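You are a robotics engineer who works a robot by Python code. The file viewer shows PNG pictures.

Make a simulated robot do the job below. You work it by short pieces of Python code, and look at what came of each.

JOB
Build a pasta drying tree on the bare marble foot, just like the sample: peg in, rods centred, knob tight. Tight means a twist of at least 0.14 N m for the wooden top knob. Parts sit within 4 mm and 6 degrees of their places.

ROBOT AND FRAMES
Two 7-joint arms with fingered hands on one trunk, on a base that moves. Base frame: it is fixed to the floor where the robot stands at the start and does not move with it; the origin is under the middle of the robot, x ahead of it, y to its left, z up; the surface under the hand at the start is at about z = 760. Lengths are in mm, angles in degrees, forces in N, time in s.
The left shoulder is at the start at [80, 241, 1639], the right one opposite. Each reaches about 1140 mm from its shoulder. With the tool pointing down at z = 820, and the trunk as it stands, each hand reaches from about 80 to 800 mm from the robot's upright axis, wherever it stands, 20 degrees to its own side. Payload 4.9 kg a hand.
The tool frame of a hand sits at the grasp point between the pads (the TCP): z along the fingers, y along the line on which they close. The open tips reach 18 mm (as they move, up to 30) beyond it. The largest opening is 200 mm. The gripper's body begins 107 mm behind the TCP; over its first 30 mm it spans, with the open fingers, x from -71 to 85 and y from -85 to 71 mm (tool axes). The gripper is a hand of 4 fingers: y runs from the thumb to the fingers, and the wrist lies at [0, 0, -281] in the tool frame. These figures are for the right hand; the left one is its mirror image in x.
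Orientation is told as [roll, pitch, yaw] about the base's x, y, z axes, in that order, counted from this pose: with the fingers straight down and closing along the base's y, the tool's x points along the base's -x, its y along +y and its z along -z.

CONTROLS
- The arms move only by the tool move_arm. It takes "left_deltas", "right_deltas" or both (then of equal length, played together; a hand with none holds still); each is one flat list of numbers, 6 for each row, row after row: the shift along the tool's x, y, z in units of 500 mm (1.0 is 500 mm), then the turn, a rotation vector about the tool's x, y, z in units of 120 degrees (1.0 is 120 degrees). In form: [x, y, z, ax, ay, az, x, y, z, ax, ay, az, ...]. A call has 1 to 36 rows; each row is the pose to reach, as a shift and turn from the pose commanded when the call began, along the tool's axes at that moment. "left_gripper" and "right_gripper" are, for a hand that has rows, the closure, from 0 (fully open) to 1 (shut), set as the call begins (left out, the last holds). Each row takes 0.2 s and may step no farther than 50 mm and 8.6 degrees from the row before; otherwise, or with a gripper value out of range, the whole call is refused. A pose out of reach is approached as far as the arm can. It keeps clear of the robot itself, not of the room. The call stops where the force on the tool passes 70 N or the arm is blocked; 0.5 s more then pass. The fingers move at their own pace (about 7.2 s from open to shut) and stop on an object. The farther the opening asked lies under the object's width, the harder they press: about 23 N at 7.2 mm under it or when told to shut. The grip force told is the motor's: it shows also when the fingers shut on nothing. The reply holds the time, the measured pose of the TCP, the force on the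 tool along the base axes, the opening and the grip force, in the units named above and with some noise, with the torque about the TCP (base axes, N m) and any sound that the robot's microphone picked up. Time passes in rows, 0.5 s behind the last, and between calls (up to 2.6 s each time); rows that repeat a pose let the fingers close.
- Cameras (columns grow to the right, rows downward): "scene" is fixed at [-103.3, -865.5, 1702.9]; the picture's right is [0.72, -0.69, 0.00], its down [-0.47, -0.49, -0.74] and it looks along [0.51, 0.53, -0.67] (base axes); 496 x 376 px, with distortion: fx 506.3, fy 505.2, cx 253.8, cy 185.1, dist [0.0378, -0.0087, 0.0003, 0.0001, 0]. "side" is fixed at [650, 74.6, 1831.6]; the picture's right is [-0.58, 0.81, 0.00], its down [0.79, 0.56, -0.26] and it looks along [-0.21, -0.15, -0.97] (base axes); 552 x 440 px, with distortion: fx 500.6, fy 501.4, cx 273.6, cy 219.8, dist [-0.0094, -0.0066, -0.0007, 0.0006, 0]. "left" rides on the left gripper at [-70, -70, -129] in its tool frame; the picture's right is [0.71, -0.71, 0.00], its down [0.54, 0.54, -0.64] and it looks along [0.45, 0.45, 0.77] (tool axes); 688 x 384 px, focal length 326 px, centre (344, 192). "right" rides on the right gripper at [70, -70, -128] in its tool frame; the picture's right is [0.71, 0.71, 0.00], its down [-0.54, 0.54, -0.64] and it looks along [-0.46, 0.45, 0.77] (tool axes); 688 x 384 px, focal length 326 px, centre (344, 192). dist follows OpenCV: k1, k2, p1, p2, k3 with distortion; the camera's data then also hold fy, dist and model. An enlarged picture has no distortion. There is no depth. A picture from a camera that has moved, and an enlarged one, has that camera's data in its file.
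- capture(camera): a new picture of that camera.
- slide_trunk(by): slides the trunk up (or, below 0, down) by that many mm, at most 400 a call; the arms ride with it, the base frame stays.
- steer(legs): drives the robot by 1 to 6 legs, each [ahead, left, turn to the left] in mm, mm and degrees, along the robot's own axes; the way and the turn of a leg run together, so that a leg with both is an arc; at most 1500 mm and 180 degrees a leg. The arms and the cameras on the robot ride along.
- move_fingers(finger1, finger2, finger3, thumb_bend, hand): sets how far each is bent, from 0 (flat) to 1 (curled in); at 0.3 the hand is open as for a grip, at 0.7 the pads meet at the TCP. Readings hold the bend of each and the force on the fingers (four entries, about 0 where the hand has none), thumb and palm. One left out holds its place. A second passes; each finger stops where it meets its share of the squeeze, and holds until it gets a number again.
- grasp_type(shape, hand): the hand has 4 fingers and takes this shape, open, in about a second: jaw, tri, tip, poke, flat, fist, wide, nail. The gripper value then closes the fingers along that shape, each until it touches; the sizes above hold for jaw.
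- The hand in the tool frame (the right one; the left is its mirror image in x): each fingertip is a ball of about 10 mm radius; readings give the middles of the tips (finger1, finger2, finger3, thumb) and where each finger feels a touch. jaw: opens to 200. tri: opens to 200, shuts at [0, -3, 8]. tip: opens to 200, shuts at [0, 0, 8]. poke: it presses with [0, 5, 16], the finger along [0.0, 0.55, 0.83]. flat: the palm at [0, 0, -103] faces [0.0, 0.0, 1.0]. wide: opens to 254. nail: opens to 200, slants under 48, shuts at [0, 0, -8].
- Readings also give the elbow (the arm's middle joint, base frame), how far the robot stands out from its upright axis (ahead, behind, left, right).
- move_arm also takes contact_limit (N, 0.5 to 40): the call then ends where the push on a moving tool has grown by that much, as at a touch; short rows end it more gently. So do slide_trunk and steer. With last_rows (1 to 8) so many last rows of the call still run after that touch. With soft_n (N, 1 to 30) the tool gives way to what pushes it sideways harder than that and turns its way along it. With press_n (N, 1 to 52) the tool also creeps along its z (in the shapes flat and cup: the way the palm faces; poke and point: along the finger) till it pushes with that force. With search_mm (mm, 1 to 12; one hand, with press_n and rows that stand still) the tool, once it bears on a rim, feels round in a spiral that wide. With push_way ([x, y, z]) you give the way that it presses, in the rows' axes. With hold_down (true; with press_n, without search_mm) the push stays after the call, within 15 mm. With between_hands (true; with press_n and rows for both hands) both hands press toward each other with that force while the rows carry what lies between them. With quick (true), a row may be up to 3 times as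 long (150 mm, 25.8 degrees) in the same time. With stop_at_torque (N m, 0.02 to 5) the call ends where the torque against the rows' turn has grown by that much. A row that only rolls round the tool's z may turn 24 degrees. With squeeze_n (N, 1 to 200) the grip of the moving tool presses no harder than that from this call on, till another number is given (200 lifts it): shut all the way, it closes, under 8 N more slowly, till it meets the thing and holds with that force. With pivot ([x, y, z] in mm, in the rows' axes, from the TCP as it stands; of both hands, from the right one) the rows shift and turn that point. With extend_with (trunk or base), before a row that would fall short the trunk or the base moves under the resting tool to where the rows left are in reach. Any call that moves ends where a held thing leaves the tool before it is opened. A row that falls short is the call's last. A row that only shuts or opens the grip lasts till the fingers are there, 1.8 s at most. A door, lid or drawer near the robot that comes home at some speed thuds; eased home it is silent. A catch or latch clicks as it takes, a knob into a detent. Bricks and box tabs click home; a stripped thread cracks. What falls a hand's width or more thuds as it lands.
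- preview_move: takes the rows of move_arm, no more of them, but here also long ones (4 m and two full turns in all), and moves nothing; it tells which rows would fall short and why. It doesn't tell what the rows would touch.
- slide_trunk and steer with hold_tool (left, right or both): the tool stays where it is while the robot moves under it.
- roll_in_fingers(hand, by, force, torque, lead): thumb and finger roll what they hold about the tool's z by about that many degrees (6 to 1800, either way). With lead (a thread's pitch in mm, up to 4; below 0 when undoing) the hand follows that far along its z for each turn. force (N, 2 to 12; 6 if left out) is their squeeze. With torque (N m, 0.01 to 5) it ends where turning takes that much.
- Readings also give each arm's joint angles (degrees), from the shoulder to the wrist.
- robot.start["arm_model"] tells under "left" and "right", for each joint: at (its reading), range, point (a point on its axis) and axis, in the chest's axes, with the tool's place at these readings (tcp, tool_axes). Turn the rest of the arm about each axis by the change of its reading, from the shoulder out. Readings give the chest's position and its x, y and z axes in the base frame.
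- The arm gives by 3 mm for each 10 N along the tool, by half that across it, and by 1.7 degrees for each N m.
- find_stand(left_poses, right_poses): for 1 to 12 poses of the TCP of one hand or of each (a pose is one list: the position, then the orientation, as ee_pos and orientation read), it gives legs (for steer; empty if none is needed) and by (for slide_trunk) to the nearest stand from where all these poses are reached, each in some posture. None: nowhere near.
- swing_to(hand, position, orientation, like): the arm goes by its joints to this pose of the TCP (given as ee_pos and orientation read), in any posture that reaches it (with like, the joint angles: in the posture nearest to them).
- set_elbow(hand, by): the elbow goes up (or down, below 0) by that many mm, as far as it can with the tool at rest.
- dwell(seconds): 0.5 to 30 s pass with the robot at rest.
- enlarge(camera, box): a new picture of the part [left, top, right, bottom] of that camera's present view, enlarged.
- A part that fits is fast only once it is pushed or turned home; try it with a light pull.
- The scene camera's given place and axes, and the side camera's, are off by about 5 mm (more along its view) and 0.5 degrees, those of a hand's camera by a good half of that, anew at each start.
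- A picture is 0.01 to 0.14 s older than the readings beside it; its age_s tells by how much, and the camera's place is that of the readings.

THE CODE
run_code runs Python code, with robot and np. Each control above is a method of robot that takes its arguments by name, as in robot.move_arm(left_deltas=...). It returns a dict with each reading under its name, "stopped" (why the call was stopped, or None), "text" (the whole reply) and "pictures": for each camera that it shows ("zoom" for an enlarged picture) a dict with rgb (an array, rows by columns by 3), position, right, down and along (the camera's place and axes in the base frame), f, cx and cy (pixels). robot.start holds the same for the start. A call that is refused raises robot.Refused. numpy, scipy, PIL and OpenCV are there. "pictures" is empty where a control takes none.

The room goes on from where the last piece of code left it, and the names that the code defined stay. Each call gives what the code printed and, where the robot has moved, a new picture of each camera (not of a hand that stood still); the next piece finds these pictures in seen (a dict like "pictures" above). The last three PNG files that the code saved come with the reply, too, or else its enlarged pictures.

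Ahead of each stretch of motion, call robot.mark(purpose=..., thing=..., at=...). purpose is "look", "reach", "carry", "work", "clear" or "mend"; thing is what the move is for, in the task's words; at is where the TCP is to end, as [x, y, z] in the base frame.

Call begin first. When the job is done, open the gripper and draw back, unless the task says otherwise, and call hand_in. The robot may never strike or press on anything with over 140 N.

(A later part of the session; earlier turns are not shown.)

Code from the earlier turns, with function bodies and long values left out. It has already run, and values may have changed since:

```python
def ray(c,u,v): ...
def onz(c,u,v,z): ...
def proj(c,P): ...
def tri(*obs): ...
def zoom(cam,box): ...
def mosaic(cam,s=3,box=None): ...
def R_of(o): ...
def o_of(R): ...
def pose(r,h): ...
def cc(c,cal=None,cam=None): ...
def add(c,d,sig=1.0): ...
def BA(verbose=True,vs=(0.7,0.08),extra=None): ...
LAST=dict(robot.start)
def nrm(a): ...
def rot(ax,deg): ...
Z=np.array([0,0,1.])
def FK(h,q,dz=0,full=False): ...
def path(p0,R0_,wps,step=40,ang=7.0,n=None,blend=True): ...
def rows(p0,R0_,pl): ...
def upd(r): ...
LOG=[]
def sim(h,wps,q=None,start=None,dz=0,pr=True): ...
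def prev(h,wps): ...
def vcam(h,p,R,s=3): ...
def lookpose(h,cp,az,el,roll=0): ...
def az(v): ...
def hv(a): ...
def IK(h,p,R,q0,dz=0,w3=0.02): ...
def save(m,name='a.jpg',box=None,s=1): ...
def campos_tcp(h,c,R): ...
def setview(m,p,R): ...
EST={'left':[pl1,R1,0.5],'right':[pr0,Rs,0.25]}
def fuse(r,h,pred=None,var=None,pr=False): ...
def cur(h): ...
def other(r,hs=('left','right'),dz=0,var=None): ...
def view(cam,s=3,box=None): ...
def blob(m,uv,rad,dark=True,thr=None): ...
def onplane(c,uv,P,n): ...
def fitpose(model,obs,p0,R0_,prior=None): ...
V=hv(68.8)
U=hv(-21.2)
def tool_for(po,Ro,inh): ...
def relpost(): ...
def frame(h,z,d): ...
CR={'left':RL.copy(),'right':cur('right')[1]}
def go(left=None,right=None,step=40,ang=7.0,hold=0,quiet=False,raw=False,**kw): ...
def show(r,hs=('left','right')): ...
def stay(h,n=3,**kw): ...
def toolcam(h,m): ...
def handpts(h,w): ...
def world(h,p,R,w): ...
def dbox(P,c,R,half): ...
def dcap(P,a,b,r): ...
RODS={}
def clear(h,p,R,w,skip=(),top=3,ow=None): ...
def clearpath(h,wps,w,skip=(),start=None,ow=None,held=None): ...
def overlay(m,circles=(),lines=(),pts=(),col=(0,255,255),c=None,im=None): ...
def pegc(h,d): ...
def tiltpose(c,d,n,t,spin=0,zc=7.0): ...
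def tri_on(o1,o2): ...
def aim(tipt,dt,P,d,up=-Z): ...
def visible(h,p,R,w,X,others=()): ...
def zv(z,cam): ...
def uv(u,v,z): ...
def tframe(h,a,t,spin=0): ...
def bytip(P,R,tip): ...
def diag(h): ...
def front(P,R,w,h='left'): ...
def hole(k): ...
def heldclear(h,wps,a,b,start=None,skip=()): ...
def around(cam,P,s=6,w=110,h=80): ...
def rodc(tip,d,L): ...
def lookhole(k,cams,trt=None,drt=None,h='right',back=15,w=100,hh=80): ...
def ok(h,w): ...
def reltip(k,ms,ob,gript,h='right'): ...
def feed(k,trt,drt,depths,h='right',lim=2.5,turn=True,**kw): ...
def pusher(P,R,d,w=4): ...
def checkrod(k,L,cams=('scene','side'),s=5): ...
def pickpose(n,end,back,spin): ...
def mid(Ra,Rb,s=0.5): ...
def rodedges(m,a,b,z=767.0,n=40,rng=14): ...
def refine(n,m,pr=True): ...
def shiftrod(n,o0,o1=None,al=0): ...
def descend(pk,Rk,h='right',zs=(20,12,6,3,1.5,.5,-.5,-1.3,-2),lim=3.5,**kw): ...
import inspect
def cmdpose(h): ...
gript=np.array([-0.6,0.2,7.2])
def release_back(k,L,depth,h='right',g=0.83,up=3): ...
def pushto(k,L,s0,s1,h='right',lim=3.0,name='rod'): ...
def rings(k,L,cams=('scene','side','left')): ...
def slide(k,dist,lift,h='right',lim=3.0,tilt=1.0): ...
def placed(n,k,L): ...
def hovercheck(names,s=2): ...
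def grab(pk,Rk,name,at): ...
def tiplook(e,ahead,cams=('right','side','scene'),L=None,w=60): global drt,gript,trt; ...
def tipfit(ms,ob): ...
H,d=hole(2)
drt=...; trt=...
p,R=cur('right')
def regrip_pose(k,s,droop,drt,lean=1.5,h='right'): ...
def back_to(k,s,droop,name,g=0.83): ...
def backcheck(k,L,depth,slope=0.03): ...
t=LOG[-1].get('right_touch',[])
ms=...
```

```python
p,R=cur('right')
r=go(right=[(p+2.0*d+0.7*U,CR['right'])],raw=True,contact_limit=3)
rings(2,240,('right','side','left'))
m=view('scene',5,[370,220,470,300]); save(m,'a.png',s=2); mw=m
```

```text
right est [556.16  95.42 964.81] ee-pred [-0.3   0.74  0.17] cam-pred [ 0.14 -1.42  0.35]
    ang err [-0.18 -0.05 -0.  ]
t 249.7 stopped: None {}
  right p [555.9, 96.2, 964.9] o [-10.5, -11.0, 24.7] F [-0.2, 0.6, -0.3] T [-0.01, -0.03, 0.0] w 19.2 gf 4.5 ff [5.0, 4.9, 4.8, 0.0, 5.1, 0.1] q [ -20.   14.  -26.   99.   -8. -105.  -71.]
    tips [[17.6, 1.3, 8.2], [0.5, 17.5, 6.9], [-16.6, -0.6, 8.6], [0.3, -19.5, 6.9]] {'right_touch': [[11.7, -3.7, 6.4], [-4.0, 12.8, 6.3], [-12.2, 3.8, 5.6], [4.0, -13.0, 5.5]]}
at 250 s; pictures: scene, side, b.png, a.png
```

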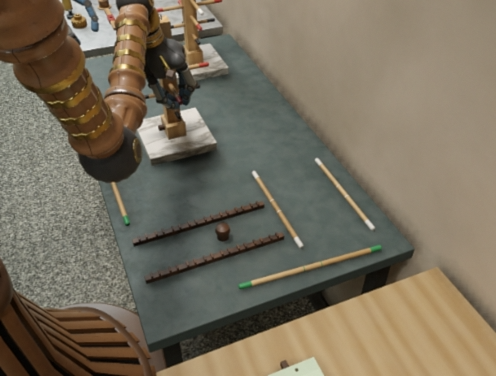

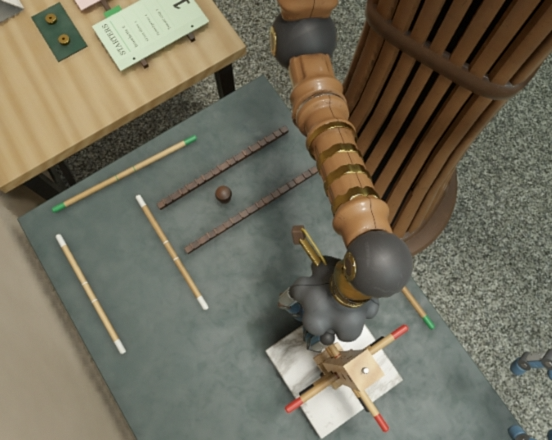

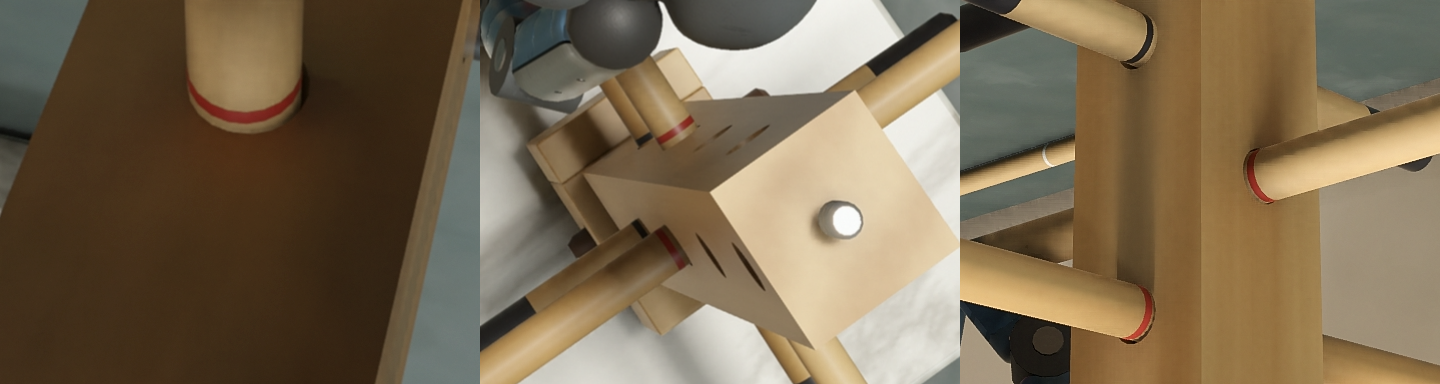

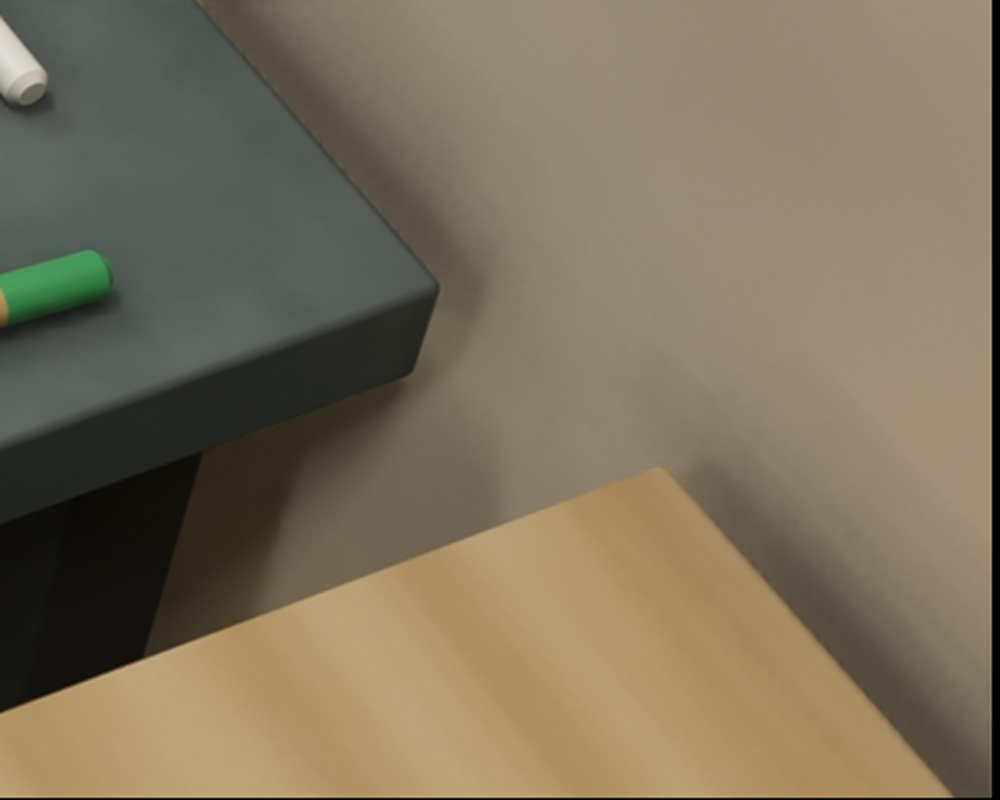

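```python
placed('R2',2,240)
m1=view('scene',4,[290,110,420,260]); m2=view('side',4,[0,220,130,400])
from scipy.ndimage import map_coordinates
def prof(m,u,zs):
    c=cc(m); g=m['rgb'].astype(float).mean(2); out=[]
    for z in zs:
        q=np.array([proj(c,u*U+v*V+z*Z) for v in np.linspace(-130,100,24)])
        out.append(map_coordinates(g,[q[:,1],q[:,0]],order=1,mode='nearest').mean())
    return np.array(out)
zs=np.arange(740,811,5.)
print(zs)
for u in (900,906,912,918,924,932):
    a_=prof(m1,u,zs); b_=prof(m2,u,zs); print(u,'\n',(100*a_/a_[-1]).round(0),'\n',(100*b_/b_[-1]).round(0))
```

```text
[740. 745. 750. 755. 760. 765. 770. 775. 780. 785. 790. 795. 800. 805. 810.]
900 
 [ 66.  64.  61.  62.  63.  68.  74.  80.  86.  88.  92.  95.  97.  98. 100.] 
 [ 54.  62.  70.  79.  82.  81.  78.  73.  70.  71.  76.  83.  90.  96. 100.]
906 
 [ 54.  60.  59.  63.  70.  76.  81.  84.  87.  90.  93.  94.  96.  98. 100.] 
 [ 74.  74.  71.  66.  64.  64.  68.  74.  80.  86.  90.  93.  96.  99. 100.]
912 
 [ 59.  60.  66.  73.  78.  82.  85.  88.  91.  93.  94.  96.  98. 100. 100.] 
 [ 60.  60.  64.  69.  75.  80.  84.  87.  90.  92.  94.  95.  97.  99. 100.]
918 
 [ 64.  70.  76.  81.  84.  87.  90.  92.  94.  95.  97.  99. 100. 100. 100.] 
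 [ 74.  80.  84.  87.  90.  92.  93.  95.  96.  99. 100. 100. 100. 100. 100.]
924 
 [ 74.  79.  83.  85.  89.  91.  93.  94.  96.  98. 100. 100. 100. 100. 100.] 
 [ 89.  92.  93.  95.  96.  98. 100. 101. 101. 101. 100. 100. 100. 100. 100.]
932 
 [ 83.  86.  89.  91.  93.  94.  96.  98. 100. 100. 100. 100. 100. 100. 100.] 
 [ 99. 101. 101. 101. 101. 101. 101. 101. 101. 101. 100. 100. 100. 100. 100.]
at 250 s; pictures: 1329_zoom.png, 1331_zoom.png, 1332_zoom.png
```

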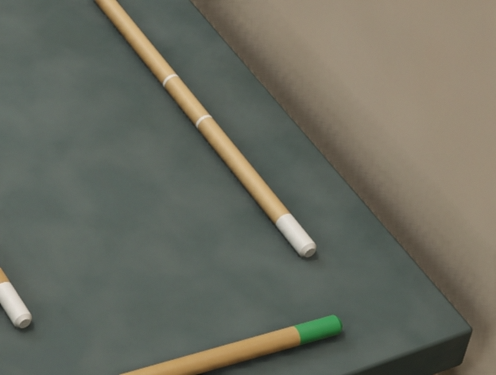

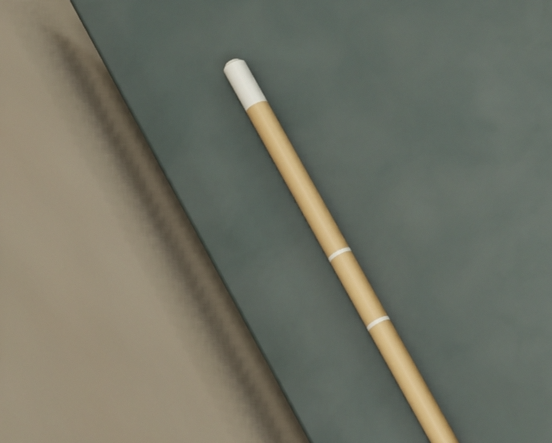

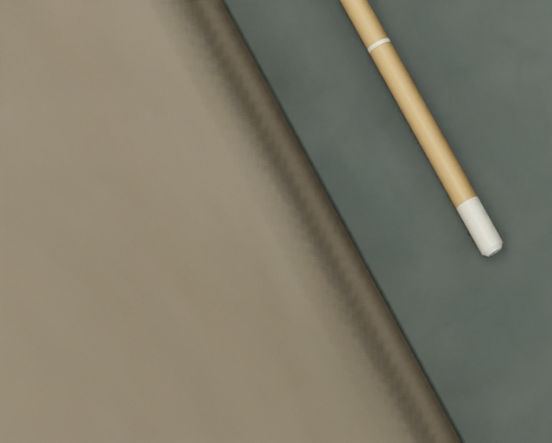

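```python
src=inspect.getsource(clear).replace('895','911'); exec(src,globals()); src=inspect.getsource(heldclear).replace('895','911'); exec(src,globals())
p,R=cur('right'); Rr=CR['right']
pk,Rk,e=pickpose('W2',0,135,0); print(pk,o_of(Rk))
w=[(p-18*Rr[:,2]-14*V,Rr),(p+25*Z-70*V,Rr),(pk+90*Z-30*U+20*V,Rk),(pk+45*Z-3*U,Rk),(pk+28*Z,Rk)]
clearpath('right',w,36); q=sim('right',w+[(pk,Rk)]); ok('right',w+[(pk-3*Z,Rk)])
H,d=hole(4); t0=np.array([0,0,16.])+165*(Rk.T@e)
for roll in(-20,-30,-40):
    P,R4=aim(t0,Rk.T@e,H-10*d,d,up=rot(d,roll)@-Z); print(roll); sim('right',[(P,R4),(P+95*d,R4)],q=q,start=(pk,Rk)); print(clear('right',P+95*d,R4,35))
```

```text
[ 764.11 -330.65  779.5 ] [ 0.    0.   23.69]
  clear right [(2.8, 'R2', 'dist'), (10.1, 'wall', 'palm'), (14.8, 'post', 'palm'), (20.5, 'W2', 'dist'), (29.0, 'table', 'dist')]
  sim right [547.  84. 982.] q [ -20.   13.  -25.  102.   -8. -107.  -72.] err 0.0 elbow [ 203. -174. 1123.]
  sim right [531.  30. 990.] q [ -17.    7.  -22.  110.  -10. -109.  -79.] err 0.0 elbow [ 165. -194. 1111.]
  sim right [ 743. -301.  870.] q [   6.   29.   -0.   62.    0.  -92. -119.] err 0.0 elbow [ 331. -262. 1180.]
  sim right [ 761. -330.  824.] q [   8.   34.    0.   47.   -0.  -82. -122.] err 0.0 elbow [ 362. -274. 1204.]
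  sim right [ 764. -331.  808.] q [   8.   36.    0.   42.   -0.  -78. -122.] err 0.0 elbow [ 372. -276. 1213.]
  sim right [ 764. -331.  780.] q [   8.   39.    0.   33.   -0.  -72. -122.] err 0.0 elbow [ 388. -278. 1228.]
-20
  sim right [ 518.    7. 1039.] q [ -20.    5.  -20.  119.  -17. -113.  -82.] err 0.0 elbow [ 149. -197. 1108.]
  sim right [ 552.   95. 1039.] q [ -25.   16.  -22.  106.  -14. -112.  -73.] err 0.0 elbow [ 215. -155. 1130.]
[(16.9, 'post', 'palm'), (36.7, 'stud', 'palm'), (51.1, 'R2', 'dist')]
-30
  sim right [ 515.    8. 1037.] q [ -22.    1.  -22.  120.  -27. -106.  -81.] err 0.0 elbow [ 116. -205. 1103.]
  sim right [ 550.   96. 1038.] q [ -27.   13.  -24.  107.  -24. -107.  -72.] err 0.0 elbow [ 189. -160. 1121.]
[(19.7, 'post', 'prox'), (42.7, 'stud', 'prox'), (47.6, 'R2', 'dist')]
-40
  sim right [ 513.    9. 1036.] q [-24.  -3. -25. 119. -38. -98. -78.] err 0.0 elbow [  86. -214. 1101.]
  sim right [ 547.   97. 1036.] q [ -29.   10.  -27.  107.  -35. -102.  -69.] err 0.0 elbow [ 166. -167. 1115.]
[(19.7, 'post', 'prox'), (43.9, 'R2', 'dist'), (45.0, 'stud', 'prox')]
at 250 s; pictures: scene, side
```

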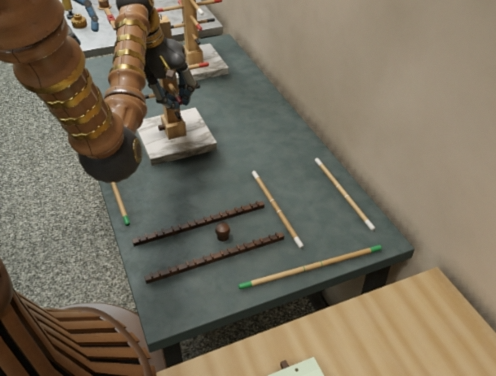

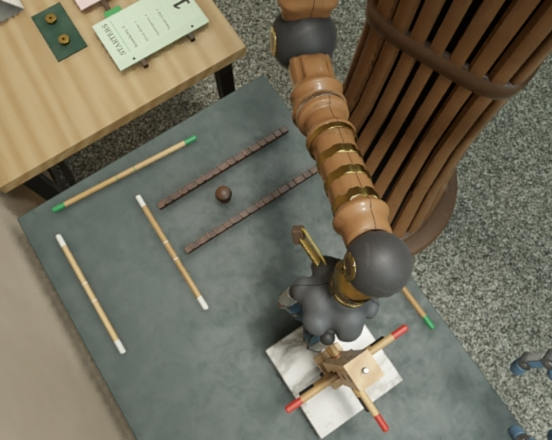

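```python
robot.mark(purpose='clear',thing='second red rod',at=w[1][0].round().tolist())
stay('right',1,right_gripper=0.82,squeeze_n=200)
robot.mark(purpose='reach',thing='white rod',at=pk.round().tolist())
w=[(p-18*Rr[:,2]-14*V,Rr),(p+25*Z-70*V,Rr),(pk+90*Z-35*U+20*V,Rk),(pk+45*Z-6*U,Rk),(pk+28*Z-1*U,Rk)]
r=go(right=w,step=42); diag('right')
m=hovercheck(['W2']); print(cmdpose('right'))
```

```text
t 250.9 stopped: None {}
  right p [556.1, 96.4, 965.0] o [-10.5, -11.0, 24.7] F [0.5, -0.6, -0.2] T [-0.04, 0.02, 0.0] w 36.5 gf 0.0 ff [0.0, 0.0, 0.0, 0.1, 0.0, 0.0] q [ -20.   14.  -26.   99.   -8. -105.  -71.]
    tips [[26.2, 0.7, 7.1], [0.0, 27.6, 6.7], [-26.6, 0.7, 8.4], [0.9, -28.3, 8.4]] {'right_mean force': [-0.14, 0.22, -0.18]}
    right est [ 763.36 -329.13  806.2 ] ee-pred [ 0.42  1.49 -1.7 ] cam-pred [-0.11  1.09 -1.18]
    ang err [0.19 0.3  0.51]
t 254.6 stopped: None {}
  right p [763.6, -328.8, 805.8] o [0.3, 0.2, 24.2] F [-0.4, 0.1, -0.1] T [-0.01, -0.04, 0.01] w 37.0 gf 0.1 ff [0.0, 0.0, 0.0, 0.0, 0.1, 0.0] q [  11.   35.   -8.   45.    5.  -80. -119.]
    tips [[27.0, 0.3, 8.0], [-0.8, 27.3, 8.2], [-26.6, 0.7, 8.4], [0.9, -28.3, 8.4]] {}
   tips [[-18.9, 19.3, 8.0], [19.9, 18.7, 8.2], [19.3, -18.3, 8.4], [-20.6, -19.4, 8.4]] touch []
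W2 right edges 32 s 76.0 266.0 offset ends [-0.78 -0.47] rms 0.04 width 12.4
[ 764.88 -328.96  806.25]
at 255 s; pictures: scene, right, side, a.png
```

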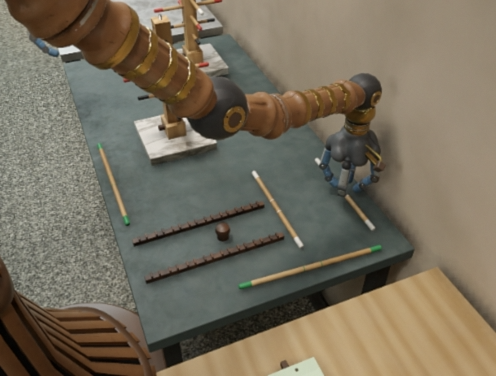

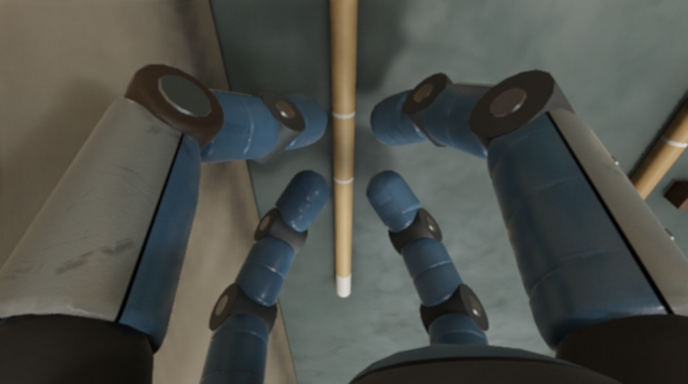

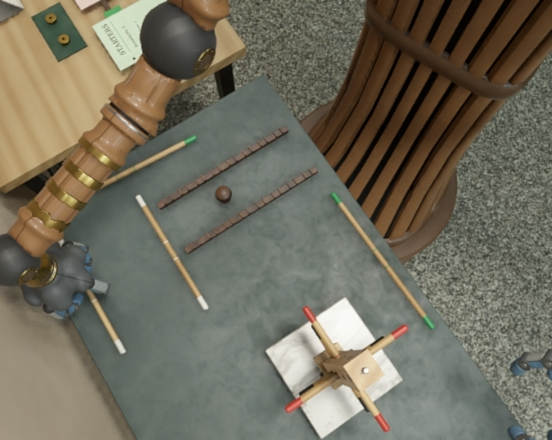

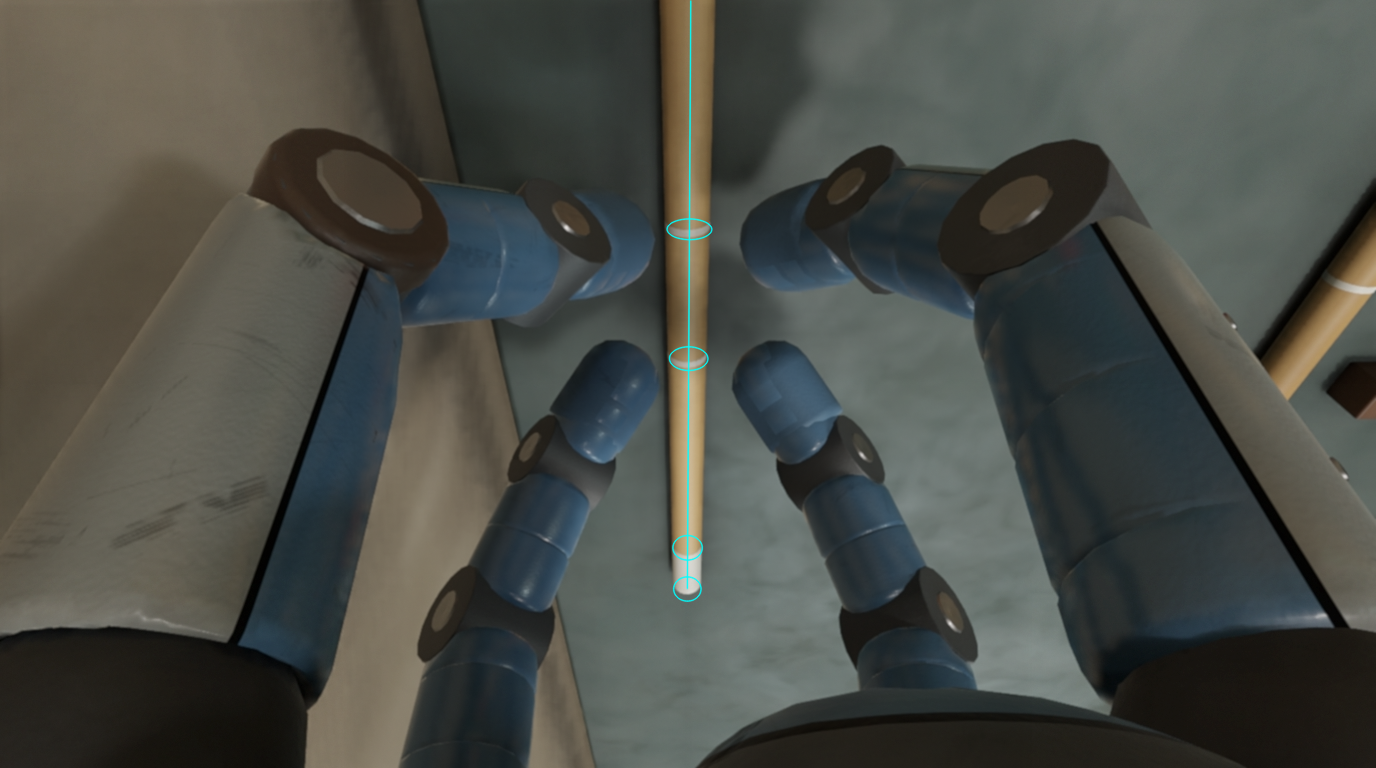

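```python
def grab(pk,Rk,name,at,pre=1.0,away=np.zeros(3)):
    r=descend(pk,Rk,zs=(20,12,6,3,1.5,.5,-.5,-1.3,-2,-2.8)); diag('right')
    p,R=cur('right')
    if p[2]>783: print('STOPPED HIGH'); return False
    r=upd(robot.move_arm(right_deltas=[0,0,pre/500,0,0,0]*7,right_gripper=1.0,squeeze_n=9))
    for k in('left','right'): fuse(r,k)
    show(r,['right']); diag('right')
    t=LOG[-1].get('right_touch',[])
    if len(t)<4 or any(x is None for x in t) or not 13<LAST['right_grip_width']<21: print('CHECK GRIP'); return False
    robot.mark(purpose='carry',thing=name,at=np.round(at).tolist())
    EST['right'][0][2]=p[2]-pre; EST['right'][2]=1.0; p,R=cur('right')
    r=go(right=[(p+z_*Z+away*max(0,z_-8)/22,CR['right']) for z_ in (2,4.5,8,13,20,30)],raw=True); diag('right'); return True
shiftrod('W2',-0.3)
pk,Rk,e=pickpose('W2',0,135,0)
H,d=hole(4)
if grab(pk,Rk,'white rod',H-80*d+15*Z,away=-6*U): ms=tiplook(e,165)
```

```text
right est [ 765.85 -330.75  779.94] ee-pred [1.11 0.36 3.4 ] cam-pred [ 2.   -0.51  3.04]
    ang err [-0.17  0.14  0.41]
t 257.5 stopped: stopped in row 10 (right hand): the force on the tool changed by as much as was asked; the commanded pose now lies on the row's line, as far along as the tool got {'stopped in row 10 (right hand)': "the force on the tool changed by as much as was asked; the commanded pose now lies on the row's line, as far along as the tool got"}
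  right p [765.5, -330.4, 780.1] o [-0.1, 0.2, 24.1] F [-0.1, 0.0, 2.5] T [0.0, -0.01, -0.01] w 34.9 gf 0.1 ff [0.9, 0.2, 0.7, 0.0, 0.5, 0.0] q [  10.   38.   -8.   36.    5.  -73. -120.]
    tips [[27.7, -0.4, 7.7], [-0.8, 27.3, 8.2], [-27.8, -0.2, 8.1], [0.9, -28.3, 8.4]] {'right_touch': [[25.4, 1.4, 19.8], None, [-25.7, 1.0, 20.2], [-1.7, -28.8, 19.9]]}
   tips [[-19.9, 19.3, 7.7], [19.9, 18.7, 8.2], [19.5, -19.8, 8.1], [-20.6, -19.4, 8.4]] touch [[-17.0, 19.0, 19.8], None, [18.9, -17.5, 20.2], [-19.2, -21.6, 19.9]]
t 259.8 stopped: None {}
  right p [765.5, -330.7, 780.0] o [-0.1, 0.1, 24.1] F [0.2, -0.9, 4.7] T [-0.02, -0.02, 0.02] w 15.9 gf 4.9 ff [5.8, 4.5, 4.7, 0.0, 5.5, 0.1] q [  10.   38.   -8.   36.    5.  -73. -120.]
    tips [[15.9, 1.5, 6.1], [2.1, 16.2, 6.8], [-15.0, -0.6, 7.0], [-0.8, -16.1, 6.5]] {'right_mean force': [0.01, -0.55, 4.52], 'right_touch': [[10.9, -2.4, 10.3], [-2.4, 11.8, 10.0], [-9.1, 2.6, 10.5], [5.5, -11.2, 10.2]]}
   tips [[-10.2, 12.3, 6.1], [10.0, 12.9, 6.8], [10.2, -11.0, 7.0], [-10.8, -12.0, 6.5]] touch [[-9.4, 6.0, 10.3], [10.0, 6.6, 10.0], [8.3, -4.6, 10.5], [-11.8, -4.0, 10.2]]
    right est [ 759.56 -328.79  808.27] ee-pred [-0.98  0.23 -1.04] cam-pred [-1.09 -0.55 -0.8 ]
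    ang err [-0.12 -0.08  0.16]
t 261.4 stopped: None {}
  right p [759.3, -328.5, 807.9] o [-0.2, 0.1, 24.1] F [0.0, 0.3, 0.4] T [-0.02, 0.04, 0.0] w 16.0 gf 8.9 ff [6.4, 6.1, 7.0, 0.0, 4.8, 0.0] q [  11.   34.   -8.   47.    5.  -80. -119.]
    tips [[14.1, 2.0, 7.4], [1.5, 14.4, 5.7], [-13.6, -2.1, 6.4], [0.7, -12.6, 5.9]] {'right_touch': [[10.4, -1.6, 14.9], [-2.2, 11.2, 14.3], [-10.0, 1.1, 12.8], [3.3, -11.3, 13.5]]}
   tips [[-8.6, 11.4, 7.4], [9.1, 11.2, 5.7], [8.1, -11.1, 6.4], [-9.4, -8.4, 5.9]] touch [[-8.5, 6.2, 14.9], [9.5, 6.4, 14.3], [7.8, -6.3, 12.8], [-10.3, -5.7, 13.5]]
right [183.61 231.43] [184.85 119.54]
side [198.12 216.79] [158.75 146.44]
scene [172.6  165.96] [200.35 199.69]
at 261 s; pictures: scene, right, side, a.png
```

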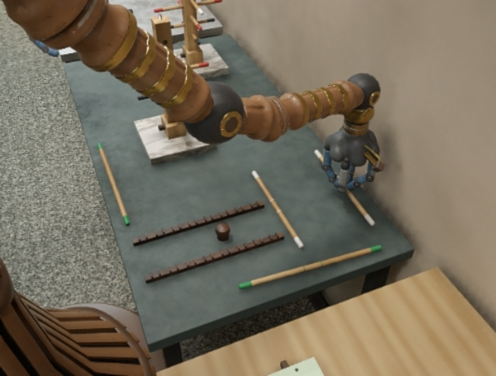

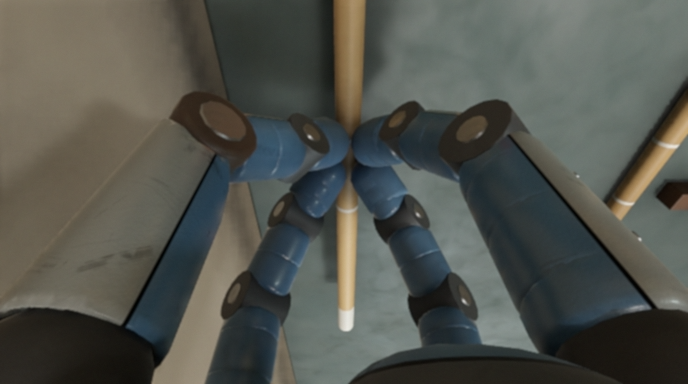

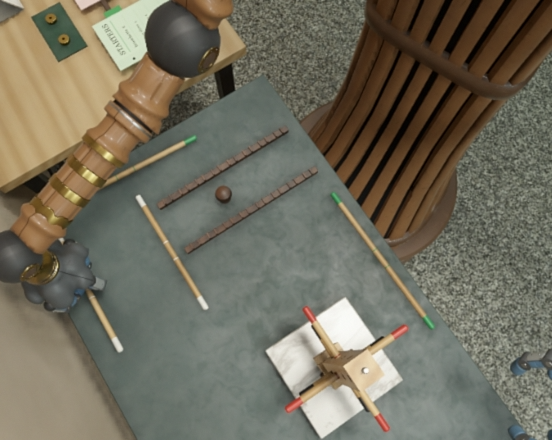

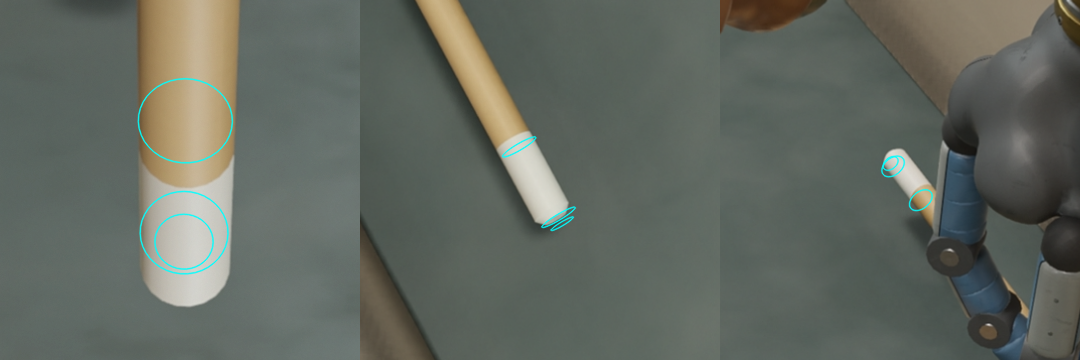

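```python
trt,drt=tipfit(ms,{'right':{2.5:(186,265),30:(187,144)},'side':{2.5:(192,213),30:(153.5,141)},'scene':{2.5:(175.5,159),30:(204,194)}})
RODS.pop('W2',None)
H,d=hole(4); p,R=cur('right'); Rk=CR['right']
P,Rr=aim(trt,drt,H-10*d,d,up=rot(d,-10)@-Z)
for dz in (130,160):
    print('dz',dz)
    q=sim('right',[(P,Rr),(P+95*d,Rr)],start=(p+dz*Z,R),dz=dz)
    for n,end,back,spin in(('W1',0,140,0),('G2',0,180,0),('G1',1,180,0)):
        a_,b_,_=pickpose(n,end,back,spin); print(n,o_of(b_)); sim('right',[(a_,b_)],q=q,start=(P,Rr),dz=dz)
    for k,roll,ah in((5,15,160),(6,-15,180),(7,15,180)):
        H_,d_=hole(k); P_,R_=aim(gript+ah*nrm([-1,1,0]),nrm([-1,1,0]),H_-10*d_,d_,up=rot(d_,roll)@-Z); print(k); sim('right',[(P_,R_),(P_+110*d_,R_)],q=q,start=(P,Rr),dz=dz)
```

```text
T [ 818.77 -176.62  797.89] len 163.43926871132436 dir [0.36 0.93 0.03] res mm [-0.2 -0.2 -0.1  0.2 -0.3 -0.3 -0.3  0.2 -0.3 -0.  -0.6  0.1]
dz 130
  sim right [ 521.    8. 1039.] q [ -12.    5.  -24.  102.   -8. -103.  -80.] err 0.0 elbow [ 150. -206. 1238.]
  sim right [ 555.   96. 1039.] q [ -19.   16.  -26.   89.   -3. -101.  -70.] err 0.0 elbow [ 224. -169. 1261.]
W1 [ 0.    0.   23.75]
  sim right [ 594. -240.  780.] q [   3.   14.   -4.   53.    1.  -67. -113.] err 0.0 elbow [ 228. -243. 1257.]
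G2 [ 0.    0.   24.88]
  sim right [347. 151. 780.] q [-32.   8. -29.  62.   4. -70. -56.] err 0.0 elbow [ 154. -168. 1243.]
G1 [  0.     0.   -70.02]
  sim right [ 516. -428.  780.] q [ 16.   8.   9.  61.  -1. -69. -45.] err 0.0 elbow [ 177. -273. 1244.]
5
  sim right [ 415.  251. 1072.] q [-31.  11. -26.  99.   8. -94.  35.] err 0.0 elbow [ 175. -159. 1249.]
  sim right [ 517.  212. 1072.] q [-27.  16. -20.  92.  11. -93.  25.] err 0.0 elbow [ 215. -154. 1261.]
6
  sim right [ 514.   -8. 1103.] q [ -15.    2.  -21.  113.  -12. -107.  -83.] err 0.0 elbow [ 128. -210. 1235.]
  sim right [ 553.   95. 1103.] q [ -22.   14.  -24.   99.   -8. -106.  -71.] err 0.0 elbow [ 211. -168. 1257.]
7
  sim right [ 396.  258. 1136.] q [ -33.   13.  -27.  106.    9. -103.   39.] err 0.0 elbow [ 186. -147. 1254.]
  sim right [ 499.  219. 1136.] q [ -28.   17.  -21.  100.   12. -102.   28.] err 0.0 elbow [ 221. -147. 1264.]
dz 160
  sim right [ 521.    8. 1039.] q [-12.   4. -24.  98.  -8. -99. -80.] err 0.0 elbow [ 146. -207. 1267.]
  sim right [ 555.   96. 1039.] q [-19.  16. -26.  85.  -3. -97. -70.] err 0.0 elbow [ 221. -169. 1290.]
W1 [ 0.    0.   23.75]
  sim right [ 594. -240.  780.] q [   3.   17.   -4.   44.    2.  -61. -113.] err 0.0 elbow [ 253. -243. 1296.]
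G2 [ 0.    0.   24.88]
  sim right [347. 151. 780.] q [-34.  11. -30.  54.   6. -64. -55.] err 0.0 elbow [ 169. -154. 1278.]
G1 [  0.     0.   -70.02]
  sim right [ 516. -428.  780.] q [ 17.  11.   9.  53.  -2. -64. -45.] err 0.0 elbow [ 196. -280. 1279.]
5
  sim right [ 415.  251. 1072.] q [-31.  10. -26.  96.   8. -90.  35.] err 0.0 elbow [ 170. -162. 1277.]
  sim right [ 517.  212. 1072.] q [-27.  15. -20.  89.  11. -89.  24.] err 0.0 elbow [ 210. -156. 1289.]
6
  sim right [ 514.   -8. 1103.] q [ -15.    1.  -20.  110.  -12. -102.  -82.] err 0.0 elbow [ 119. -213. 1264.]
  sim right [ 553.   95. 1103.] q [ -22.   13.  -23.   96.   -8. -102.  -71.] err 0.0 elbow [ 204. -170. 1284.]
7
  sim right [ 396.  258. 1136.] q [-33.  12. -27. 103.   8. -99.  38.] err 0.0 elbow [ 177. -154. 1280.]
  sim right [ 499.  219. 1136.] q [-28.  16. -21.  97.  11. -98.  27.] err 0.0 elbow [ 213. -151. 1291.]
at 261 s; pictures: none, as the robot has not moved
```

```python
r=other(robot.slide_trunk(by=150),dz=150); diag('right')
p,R=cur('right'); Rk=CR['right']
w=[(p+[-60,60,40],mid(Rk,Rr,0.3)),(P-45*d+14*U,Rr),(P-12*d,Rr),(P,Rr)]
clearpath('right',w,16); heldclear('right',w,trt,trt-300*drt); ok('right',w)
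t=LOG[-1].get('right_touch',[])
if len(t)==4 and all(x is not None for x in t):
    r=go(right=w,step=28,ang=6); diag('right')
    ms=lookhole(4,('right','side','scene'),trt,drt,w=70,hh=70)
```

```text
left est [ 469.53  448.86 1187.54] ee-pred [ 1.05  0.13 -2.38] cam-pred [ 1.    1.77 -0.76]
    right est [ 759.48 -328.36  957.63] ee-pred [ 0.74  1.19 -1.37] cam-pred [-1.46  0.22 -0.94]
t 263.8 stopped: None {}
  left p [470.2, 448.7, 1185.8] o [22.2, 20.7, 166.0] F [0.3, 0.8, 0.6] T [0.03, -0.05, -0.01] w 108.8 gf 0.1 ff [0.0, 0.1, 0.1, 0.0, 0.1, 0.0] q [ -67.  -47.   80.  115.   73.  -85. -106.]
    tips [[-64.3, -0.6, 8.0], [0.6, 64.0, 8.2], [65.0, -0.2, 8.0], [-0.4, -64.3, 8.2]] {}
  right p [760.3, -327.6, 956.9] o [-0.1, 0.2, 24.1] F [0.3, 0.0, -0.6] T [-0.02, 0.0, 0.05] w 16.0 gf 9.3 ff [7.1, 6.1, 8.7, 0.1, 5.8, 0.0] q [  11.   34.   -8.   47.    5.  -80. -119.]
    tips [[14.1, 2.0, 7.4], [1.5, 14.4, 5.7], [-13.6, -2.1, 6.4], [0.7, -12.6, 5.9]] {'right_touch': [[11.0, -0.5, 15.2], [-2.2, 10.9, 14.3], [-9.9, 1.5, 13.4], [3.5, -11.1, 12.8]]}
   tips [[-8.6, 11.4, 7.4], [9.1, 11.2, 5.7], [8.1, -11.1, 6.4], [-9.4, -8.4, 5.9]] touch [[-8.1, 7.4, 15.2], [9.3, 6.2, 14.3], [8.1, -5.9, 13.4], [-10.3, -5.4, 12.8]]
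  clear right [(19.7, 'wall', 'palm'), (80.6, 'R2', 'dist'), (100.5, 'post', 'palm'), (117.4, 'stud', 'palm'), (148.6, 'K1', 'dist')]
  held [('post', 4.3), ('R1', 31.9), ('R2', 52.0), ('wall', 80.9), ('K2', 88.6)]
    right est [ 522.4     9.56 1039.73] ee-pred [1.39 2.1  0.  ] cam-pred [2.35 1.78 1.29]
    ang err [ 0.24 -0.07 -0.56]
t 267.8 stopped: None {}
  right p [522.3, 10.0, 1039.3] o [-8.4, -5.7, 23.8] F [-0.5, 0.7, 0.1] T [0.0, -0.02, 0.01] w 16.0 gf 8.8 ff [6.9, 6.1, 8.5, 0.0, 5.6, 0.0] q [ -11.    4.  -25.  100.   -8. -100.  -79.]
    tips [[14.1, 2.0, 7.4], [1.5, 14.4, 5.7], [-13.6, -2.1, 6.4], [0.7, -12.6, 5.9]] {'right_touch': [[11.5, -1.5, 14.7], [-1.7, 11.3, 14.6], [-10.1, 1.2, 14.4], [2.7, -11.4, 12.9]]}
   tips [[-8.6, 11.4, 7.4], [9.1, 11.2, 5.7], [8.1, -11.1, 6.4], [-9.4, -8.4, 5.9]] touch [[-9.2, 7.1, 14.7], [9.2, 6.8, 14.6], [8.0, -6.3, 14.4], [-10.0, -6.2, 12.9]]
right hole [215.5 269.6] last circle [196.9 233.8] cap [198.1 115. ]
side hole [245.1 261.8] last circle [215.2 232.5] cap [155.5 141.8]
scene hole [202.6 196.5] last circle [214. 204.] cap [231.1 233.4]
at 268 s; pictures: scene, right, left, side, a.png
```

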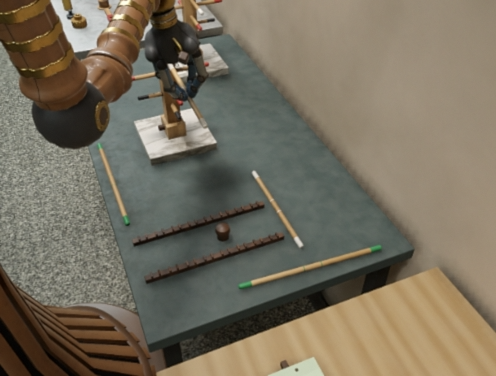

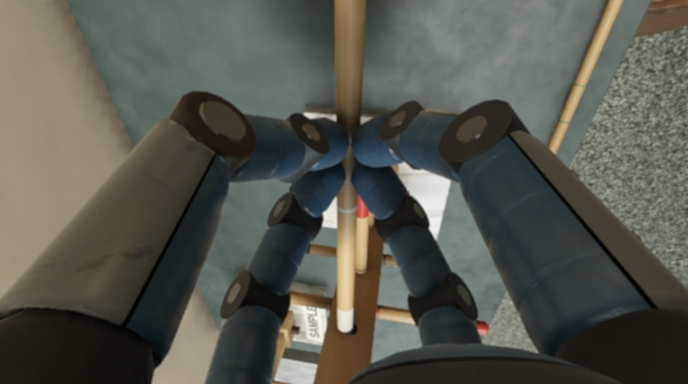

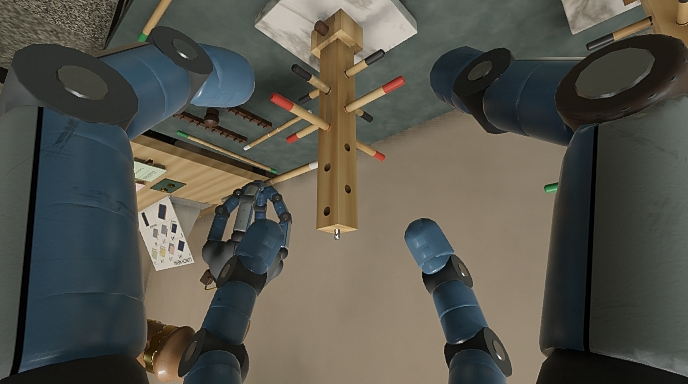

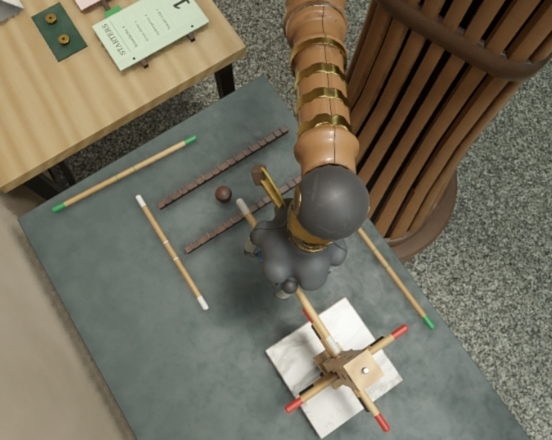

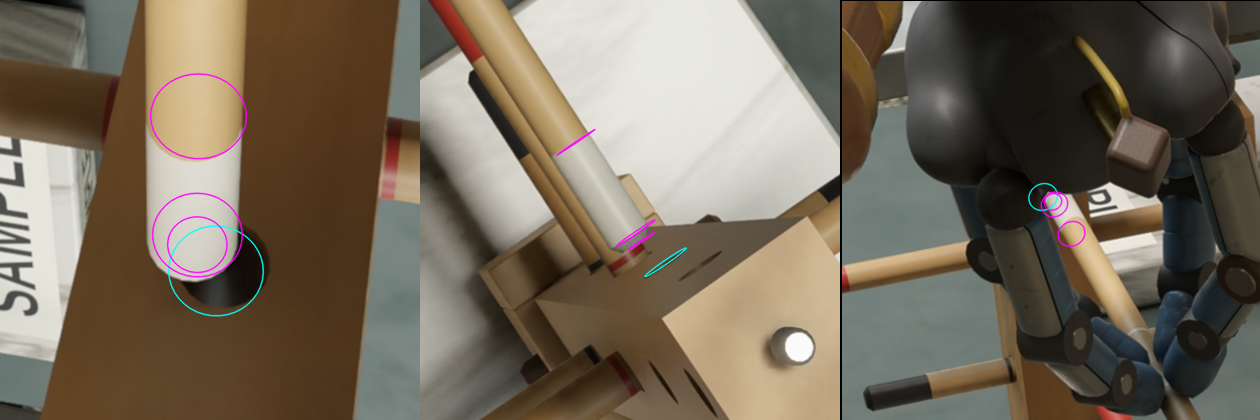

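```python
trt,drt=reltip(4,ms,{'right':((222,270),{2.5:(193,239),30:(195,117)}),'side':((247,260),{2.5:(211.5,232.5),30:(152,142)})},gript)
p,R=cur('right'); print(clear('right',H+86*d-R@trt,R,35))
save(np.hstack([ms['right']['rgb'][150:350,120:320],ms['side']['rgb'][120:320,120:320]]),'b.png',s=3)
```

```text
tip-hole (along,left,up) [-8.33 -3.8   2.17] dir [-1.06  0.61] len 163.0 res [-0.6 -0.7 -0.1  0.5  0.5 -0.1  0.7 -0.6]
[(5.7, 'post', 'palm'), (24.0, 'stud', 'palm'), (53.0, 'R2', 'dist')]
at 268 s; pictures: b.png
```

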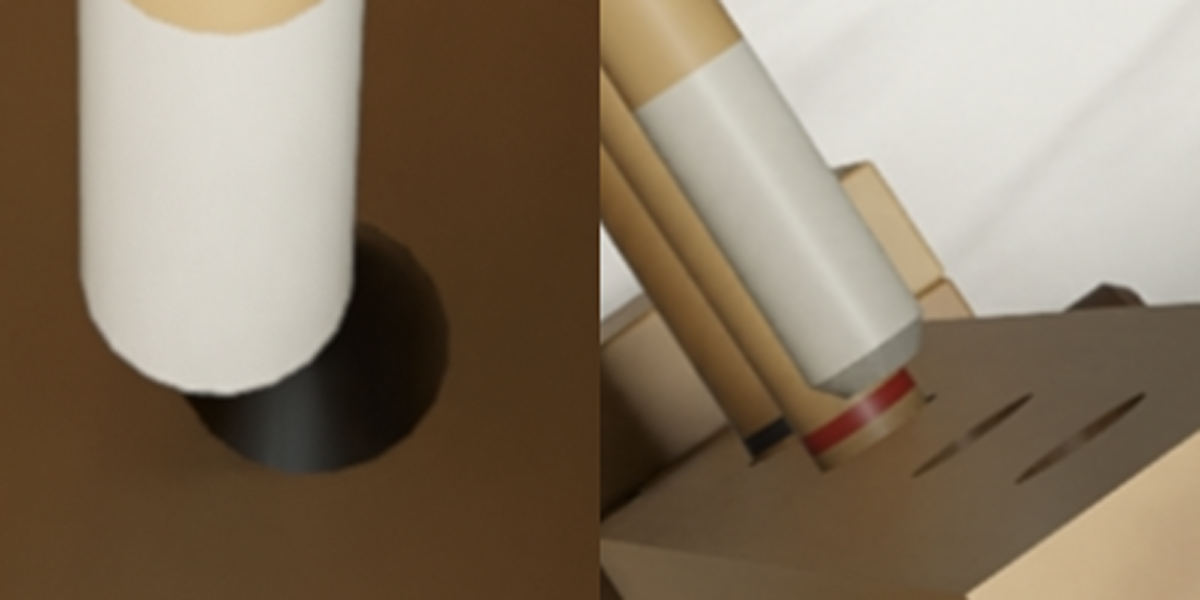

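```python
trt,drt=reltip(4,ms,{'right':((222.5,263.5),{2.5:(192.3,238.3),30:(193.8,118)}),'side':((244,265),{2.5:(208.8,236.7),30:(150.2,144.8)})},gript)
r=feed(4,trt,drt,[-7,-4.5,-2,0,2,5]+list(np.arange(10,81,5))+[83],turn=True)
```

```text
tip-hole (along,left,up) [-8.55 -3.74  3.42] dir [-1.04  1.05] len 162.8 res [-0.6  0.3  0.3 -0.5  0.5 -0.2  0.   0.1]
    right est [ 555.34   94.65 1039.98] ee-pred [ 0.56 -1.47  0.65] cam-pred [ 1.35 -0.92  1.36]
    ang err [ 0.36 -0.35 -0.23]
t 272.6 stopped: None {}
  right p [555.4, 93.9, 1040.1] o [-9.1, -5.3, 25.1] F [0.0, -0.5, -0.7] T [-0.04, 0.03, 0.02] w 16.0 gf 9.3 ff [6.9, 6.5, 8.0, 0.1, 5.9, 0.0] q [-18.  16. -28.  88.  -3. -99. -70.]
    tips [[14.1, 2.0, 7.4], [1.5, 14.4, 5.7], [-13.6, -1.9, 7.0], [0.9, -13.0, 5.1]] {'right_touch': [[10.6, -0.4, 15.2], [-1.0, 10.8, 14.2], [-9.4, 1.3, 13.7], [3.3, -11.4, 12.5]]}
   tips [[-8.6, 11.4, 7.4], [9.1, 11.2, 5.7], [8.3, -11.0, 7.0], [-9.8, -8.6, 5.1]] touch [[-7.8, 7.2, 15.2], [8.3, 6.9, 14.2], [7.6, -5.7, 13.7], [-10.4, -5.7, 12.5]]
tip now [82.6  -0.24  1.49] dir [0.19 0.38]
at 273 s; pictures: scene, right, side
```

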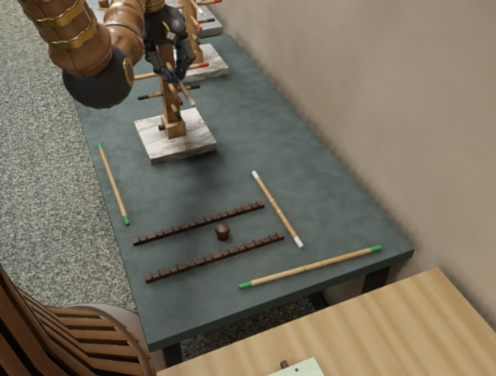

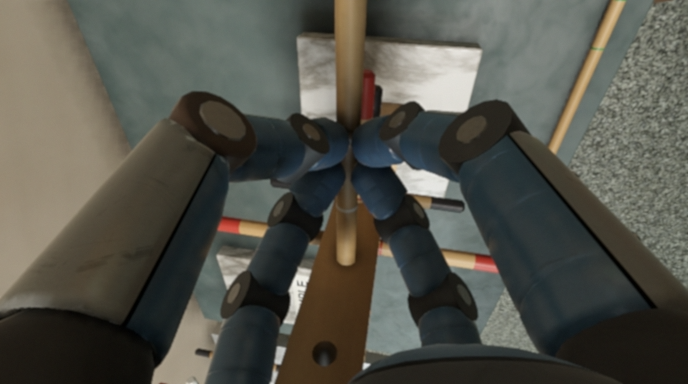

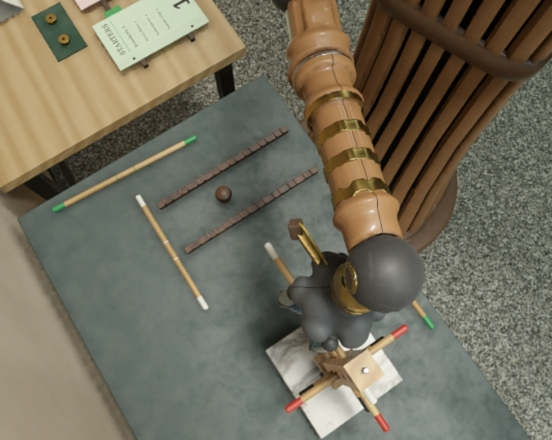

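```python
r=back_to(4,-170,4.8,'white rod'); diag('right'); backcheck(4,300,83)
```

```text
t 273.6 stopped: None {}
  right p [554.8, 94.3, 1040.4] o [-9.2, -5.0, 25.3] F [-0.3, 0.4, -0.1] T [-0.01, -0.01, -0.01] w 35.0 gf 0.0 ff [0.0, 0.0, 0.1, 0.0, 0.0, 0.0] q [-18.  16. -28.  87.  -3. -99. -70.]
    tips [[28.0, 0.0, 7.9], [0.1, 26.7, 8.2], [-27.4, -0.8, 7.7], [-0.4, -27.6, 7.4]] {'right_mean force': [0.02, -0.28, -0.44]}
    right est [ 522.91   10.45 1025.65] ee-pred [-0.42  1.68 -0.34] cam-pred [-1.54  0.85  0.55]
    ang err [ 0.13 -0.1   0.23]
t 275.5 stopped: None {}
  right p [522.9, 11.5, 1025.3] o [-6.1, -8.3, 25.3] F [-0.1, -0.1, -0.6] T [-0.04, 0.02, -0.01] w 35.0 gf 0.1 ff [0.0, 0.0, 0.1, 0.0, 0.1, 0.1] q [-10.   2. -24. 101.  -7. -95. -81.]
    tips [[28.0, 0.0, 7.9], [0.1, 26.7, 8.2], [-27.4, -0.8, 7.7], [-0.4, -27.6, 7.4]] {}
   tips [[-19.8, 19.8, 7.9], [18.8, 19.0, 8.2], [18.8, -19.9, 7.7], [-19.2, -19.8, 7.4]] touch []
at 275 s; pictures: scene, right, side, a.png, b.png
```

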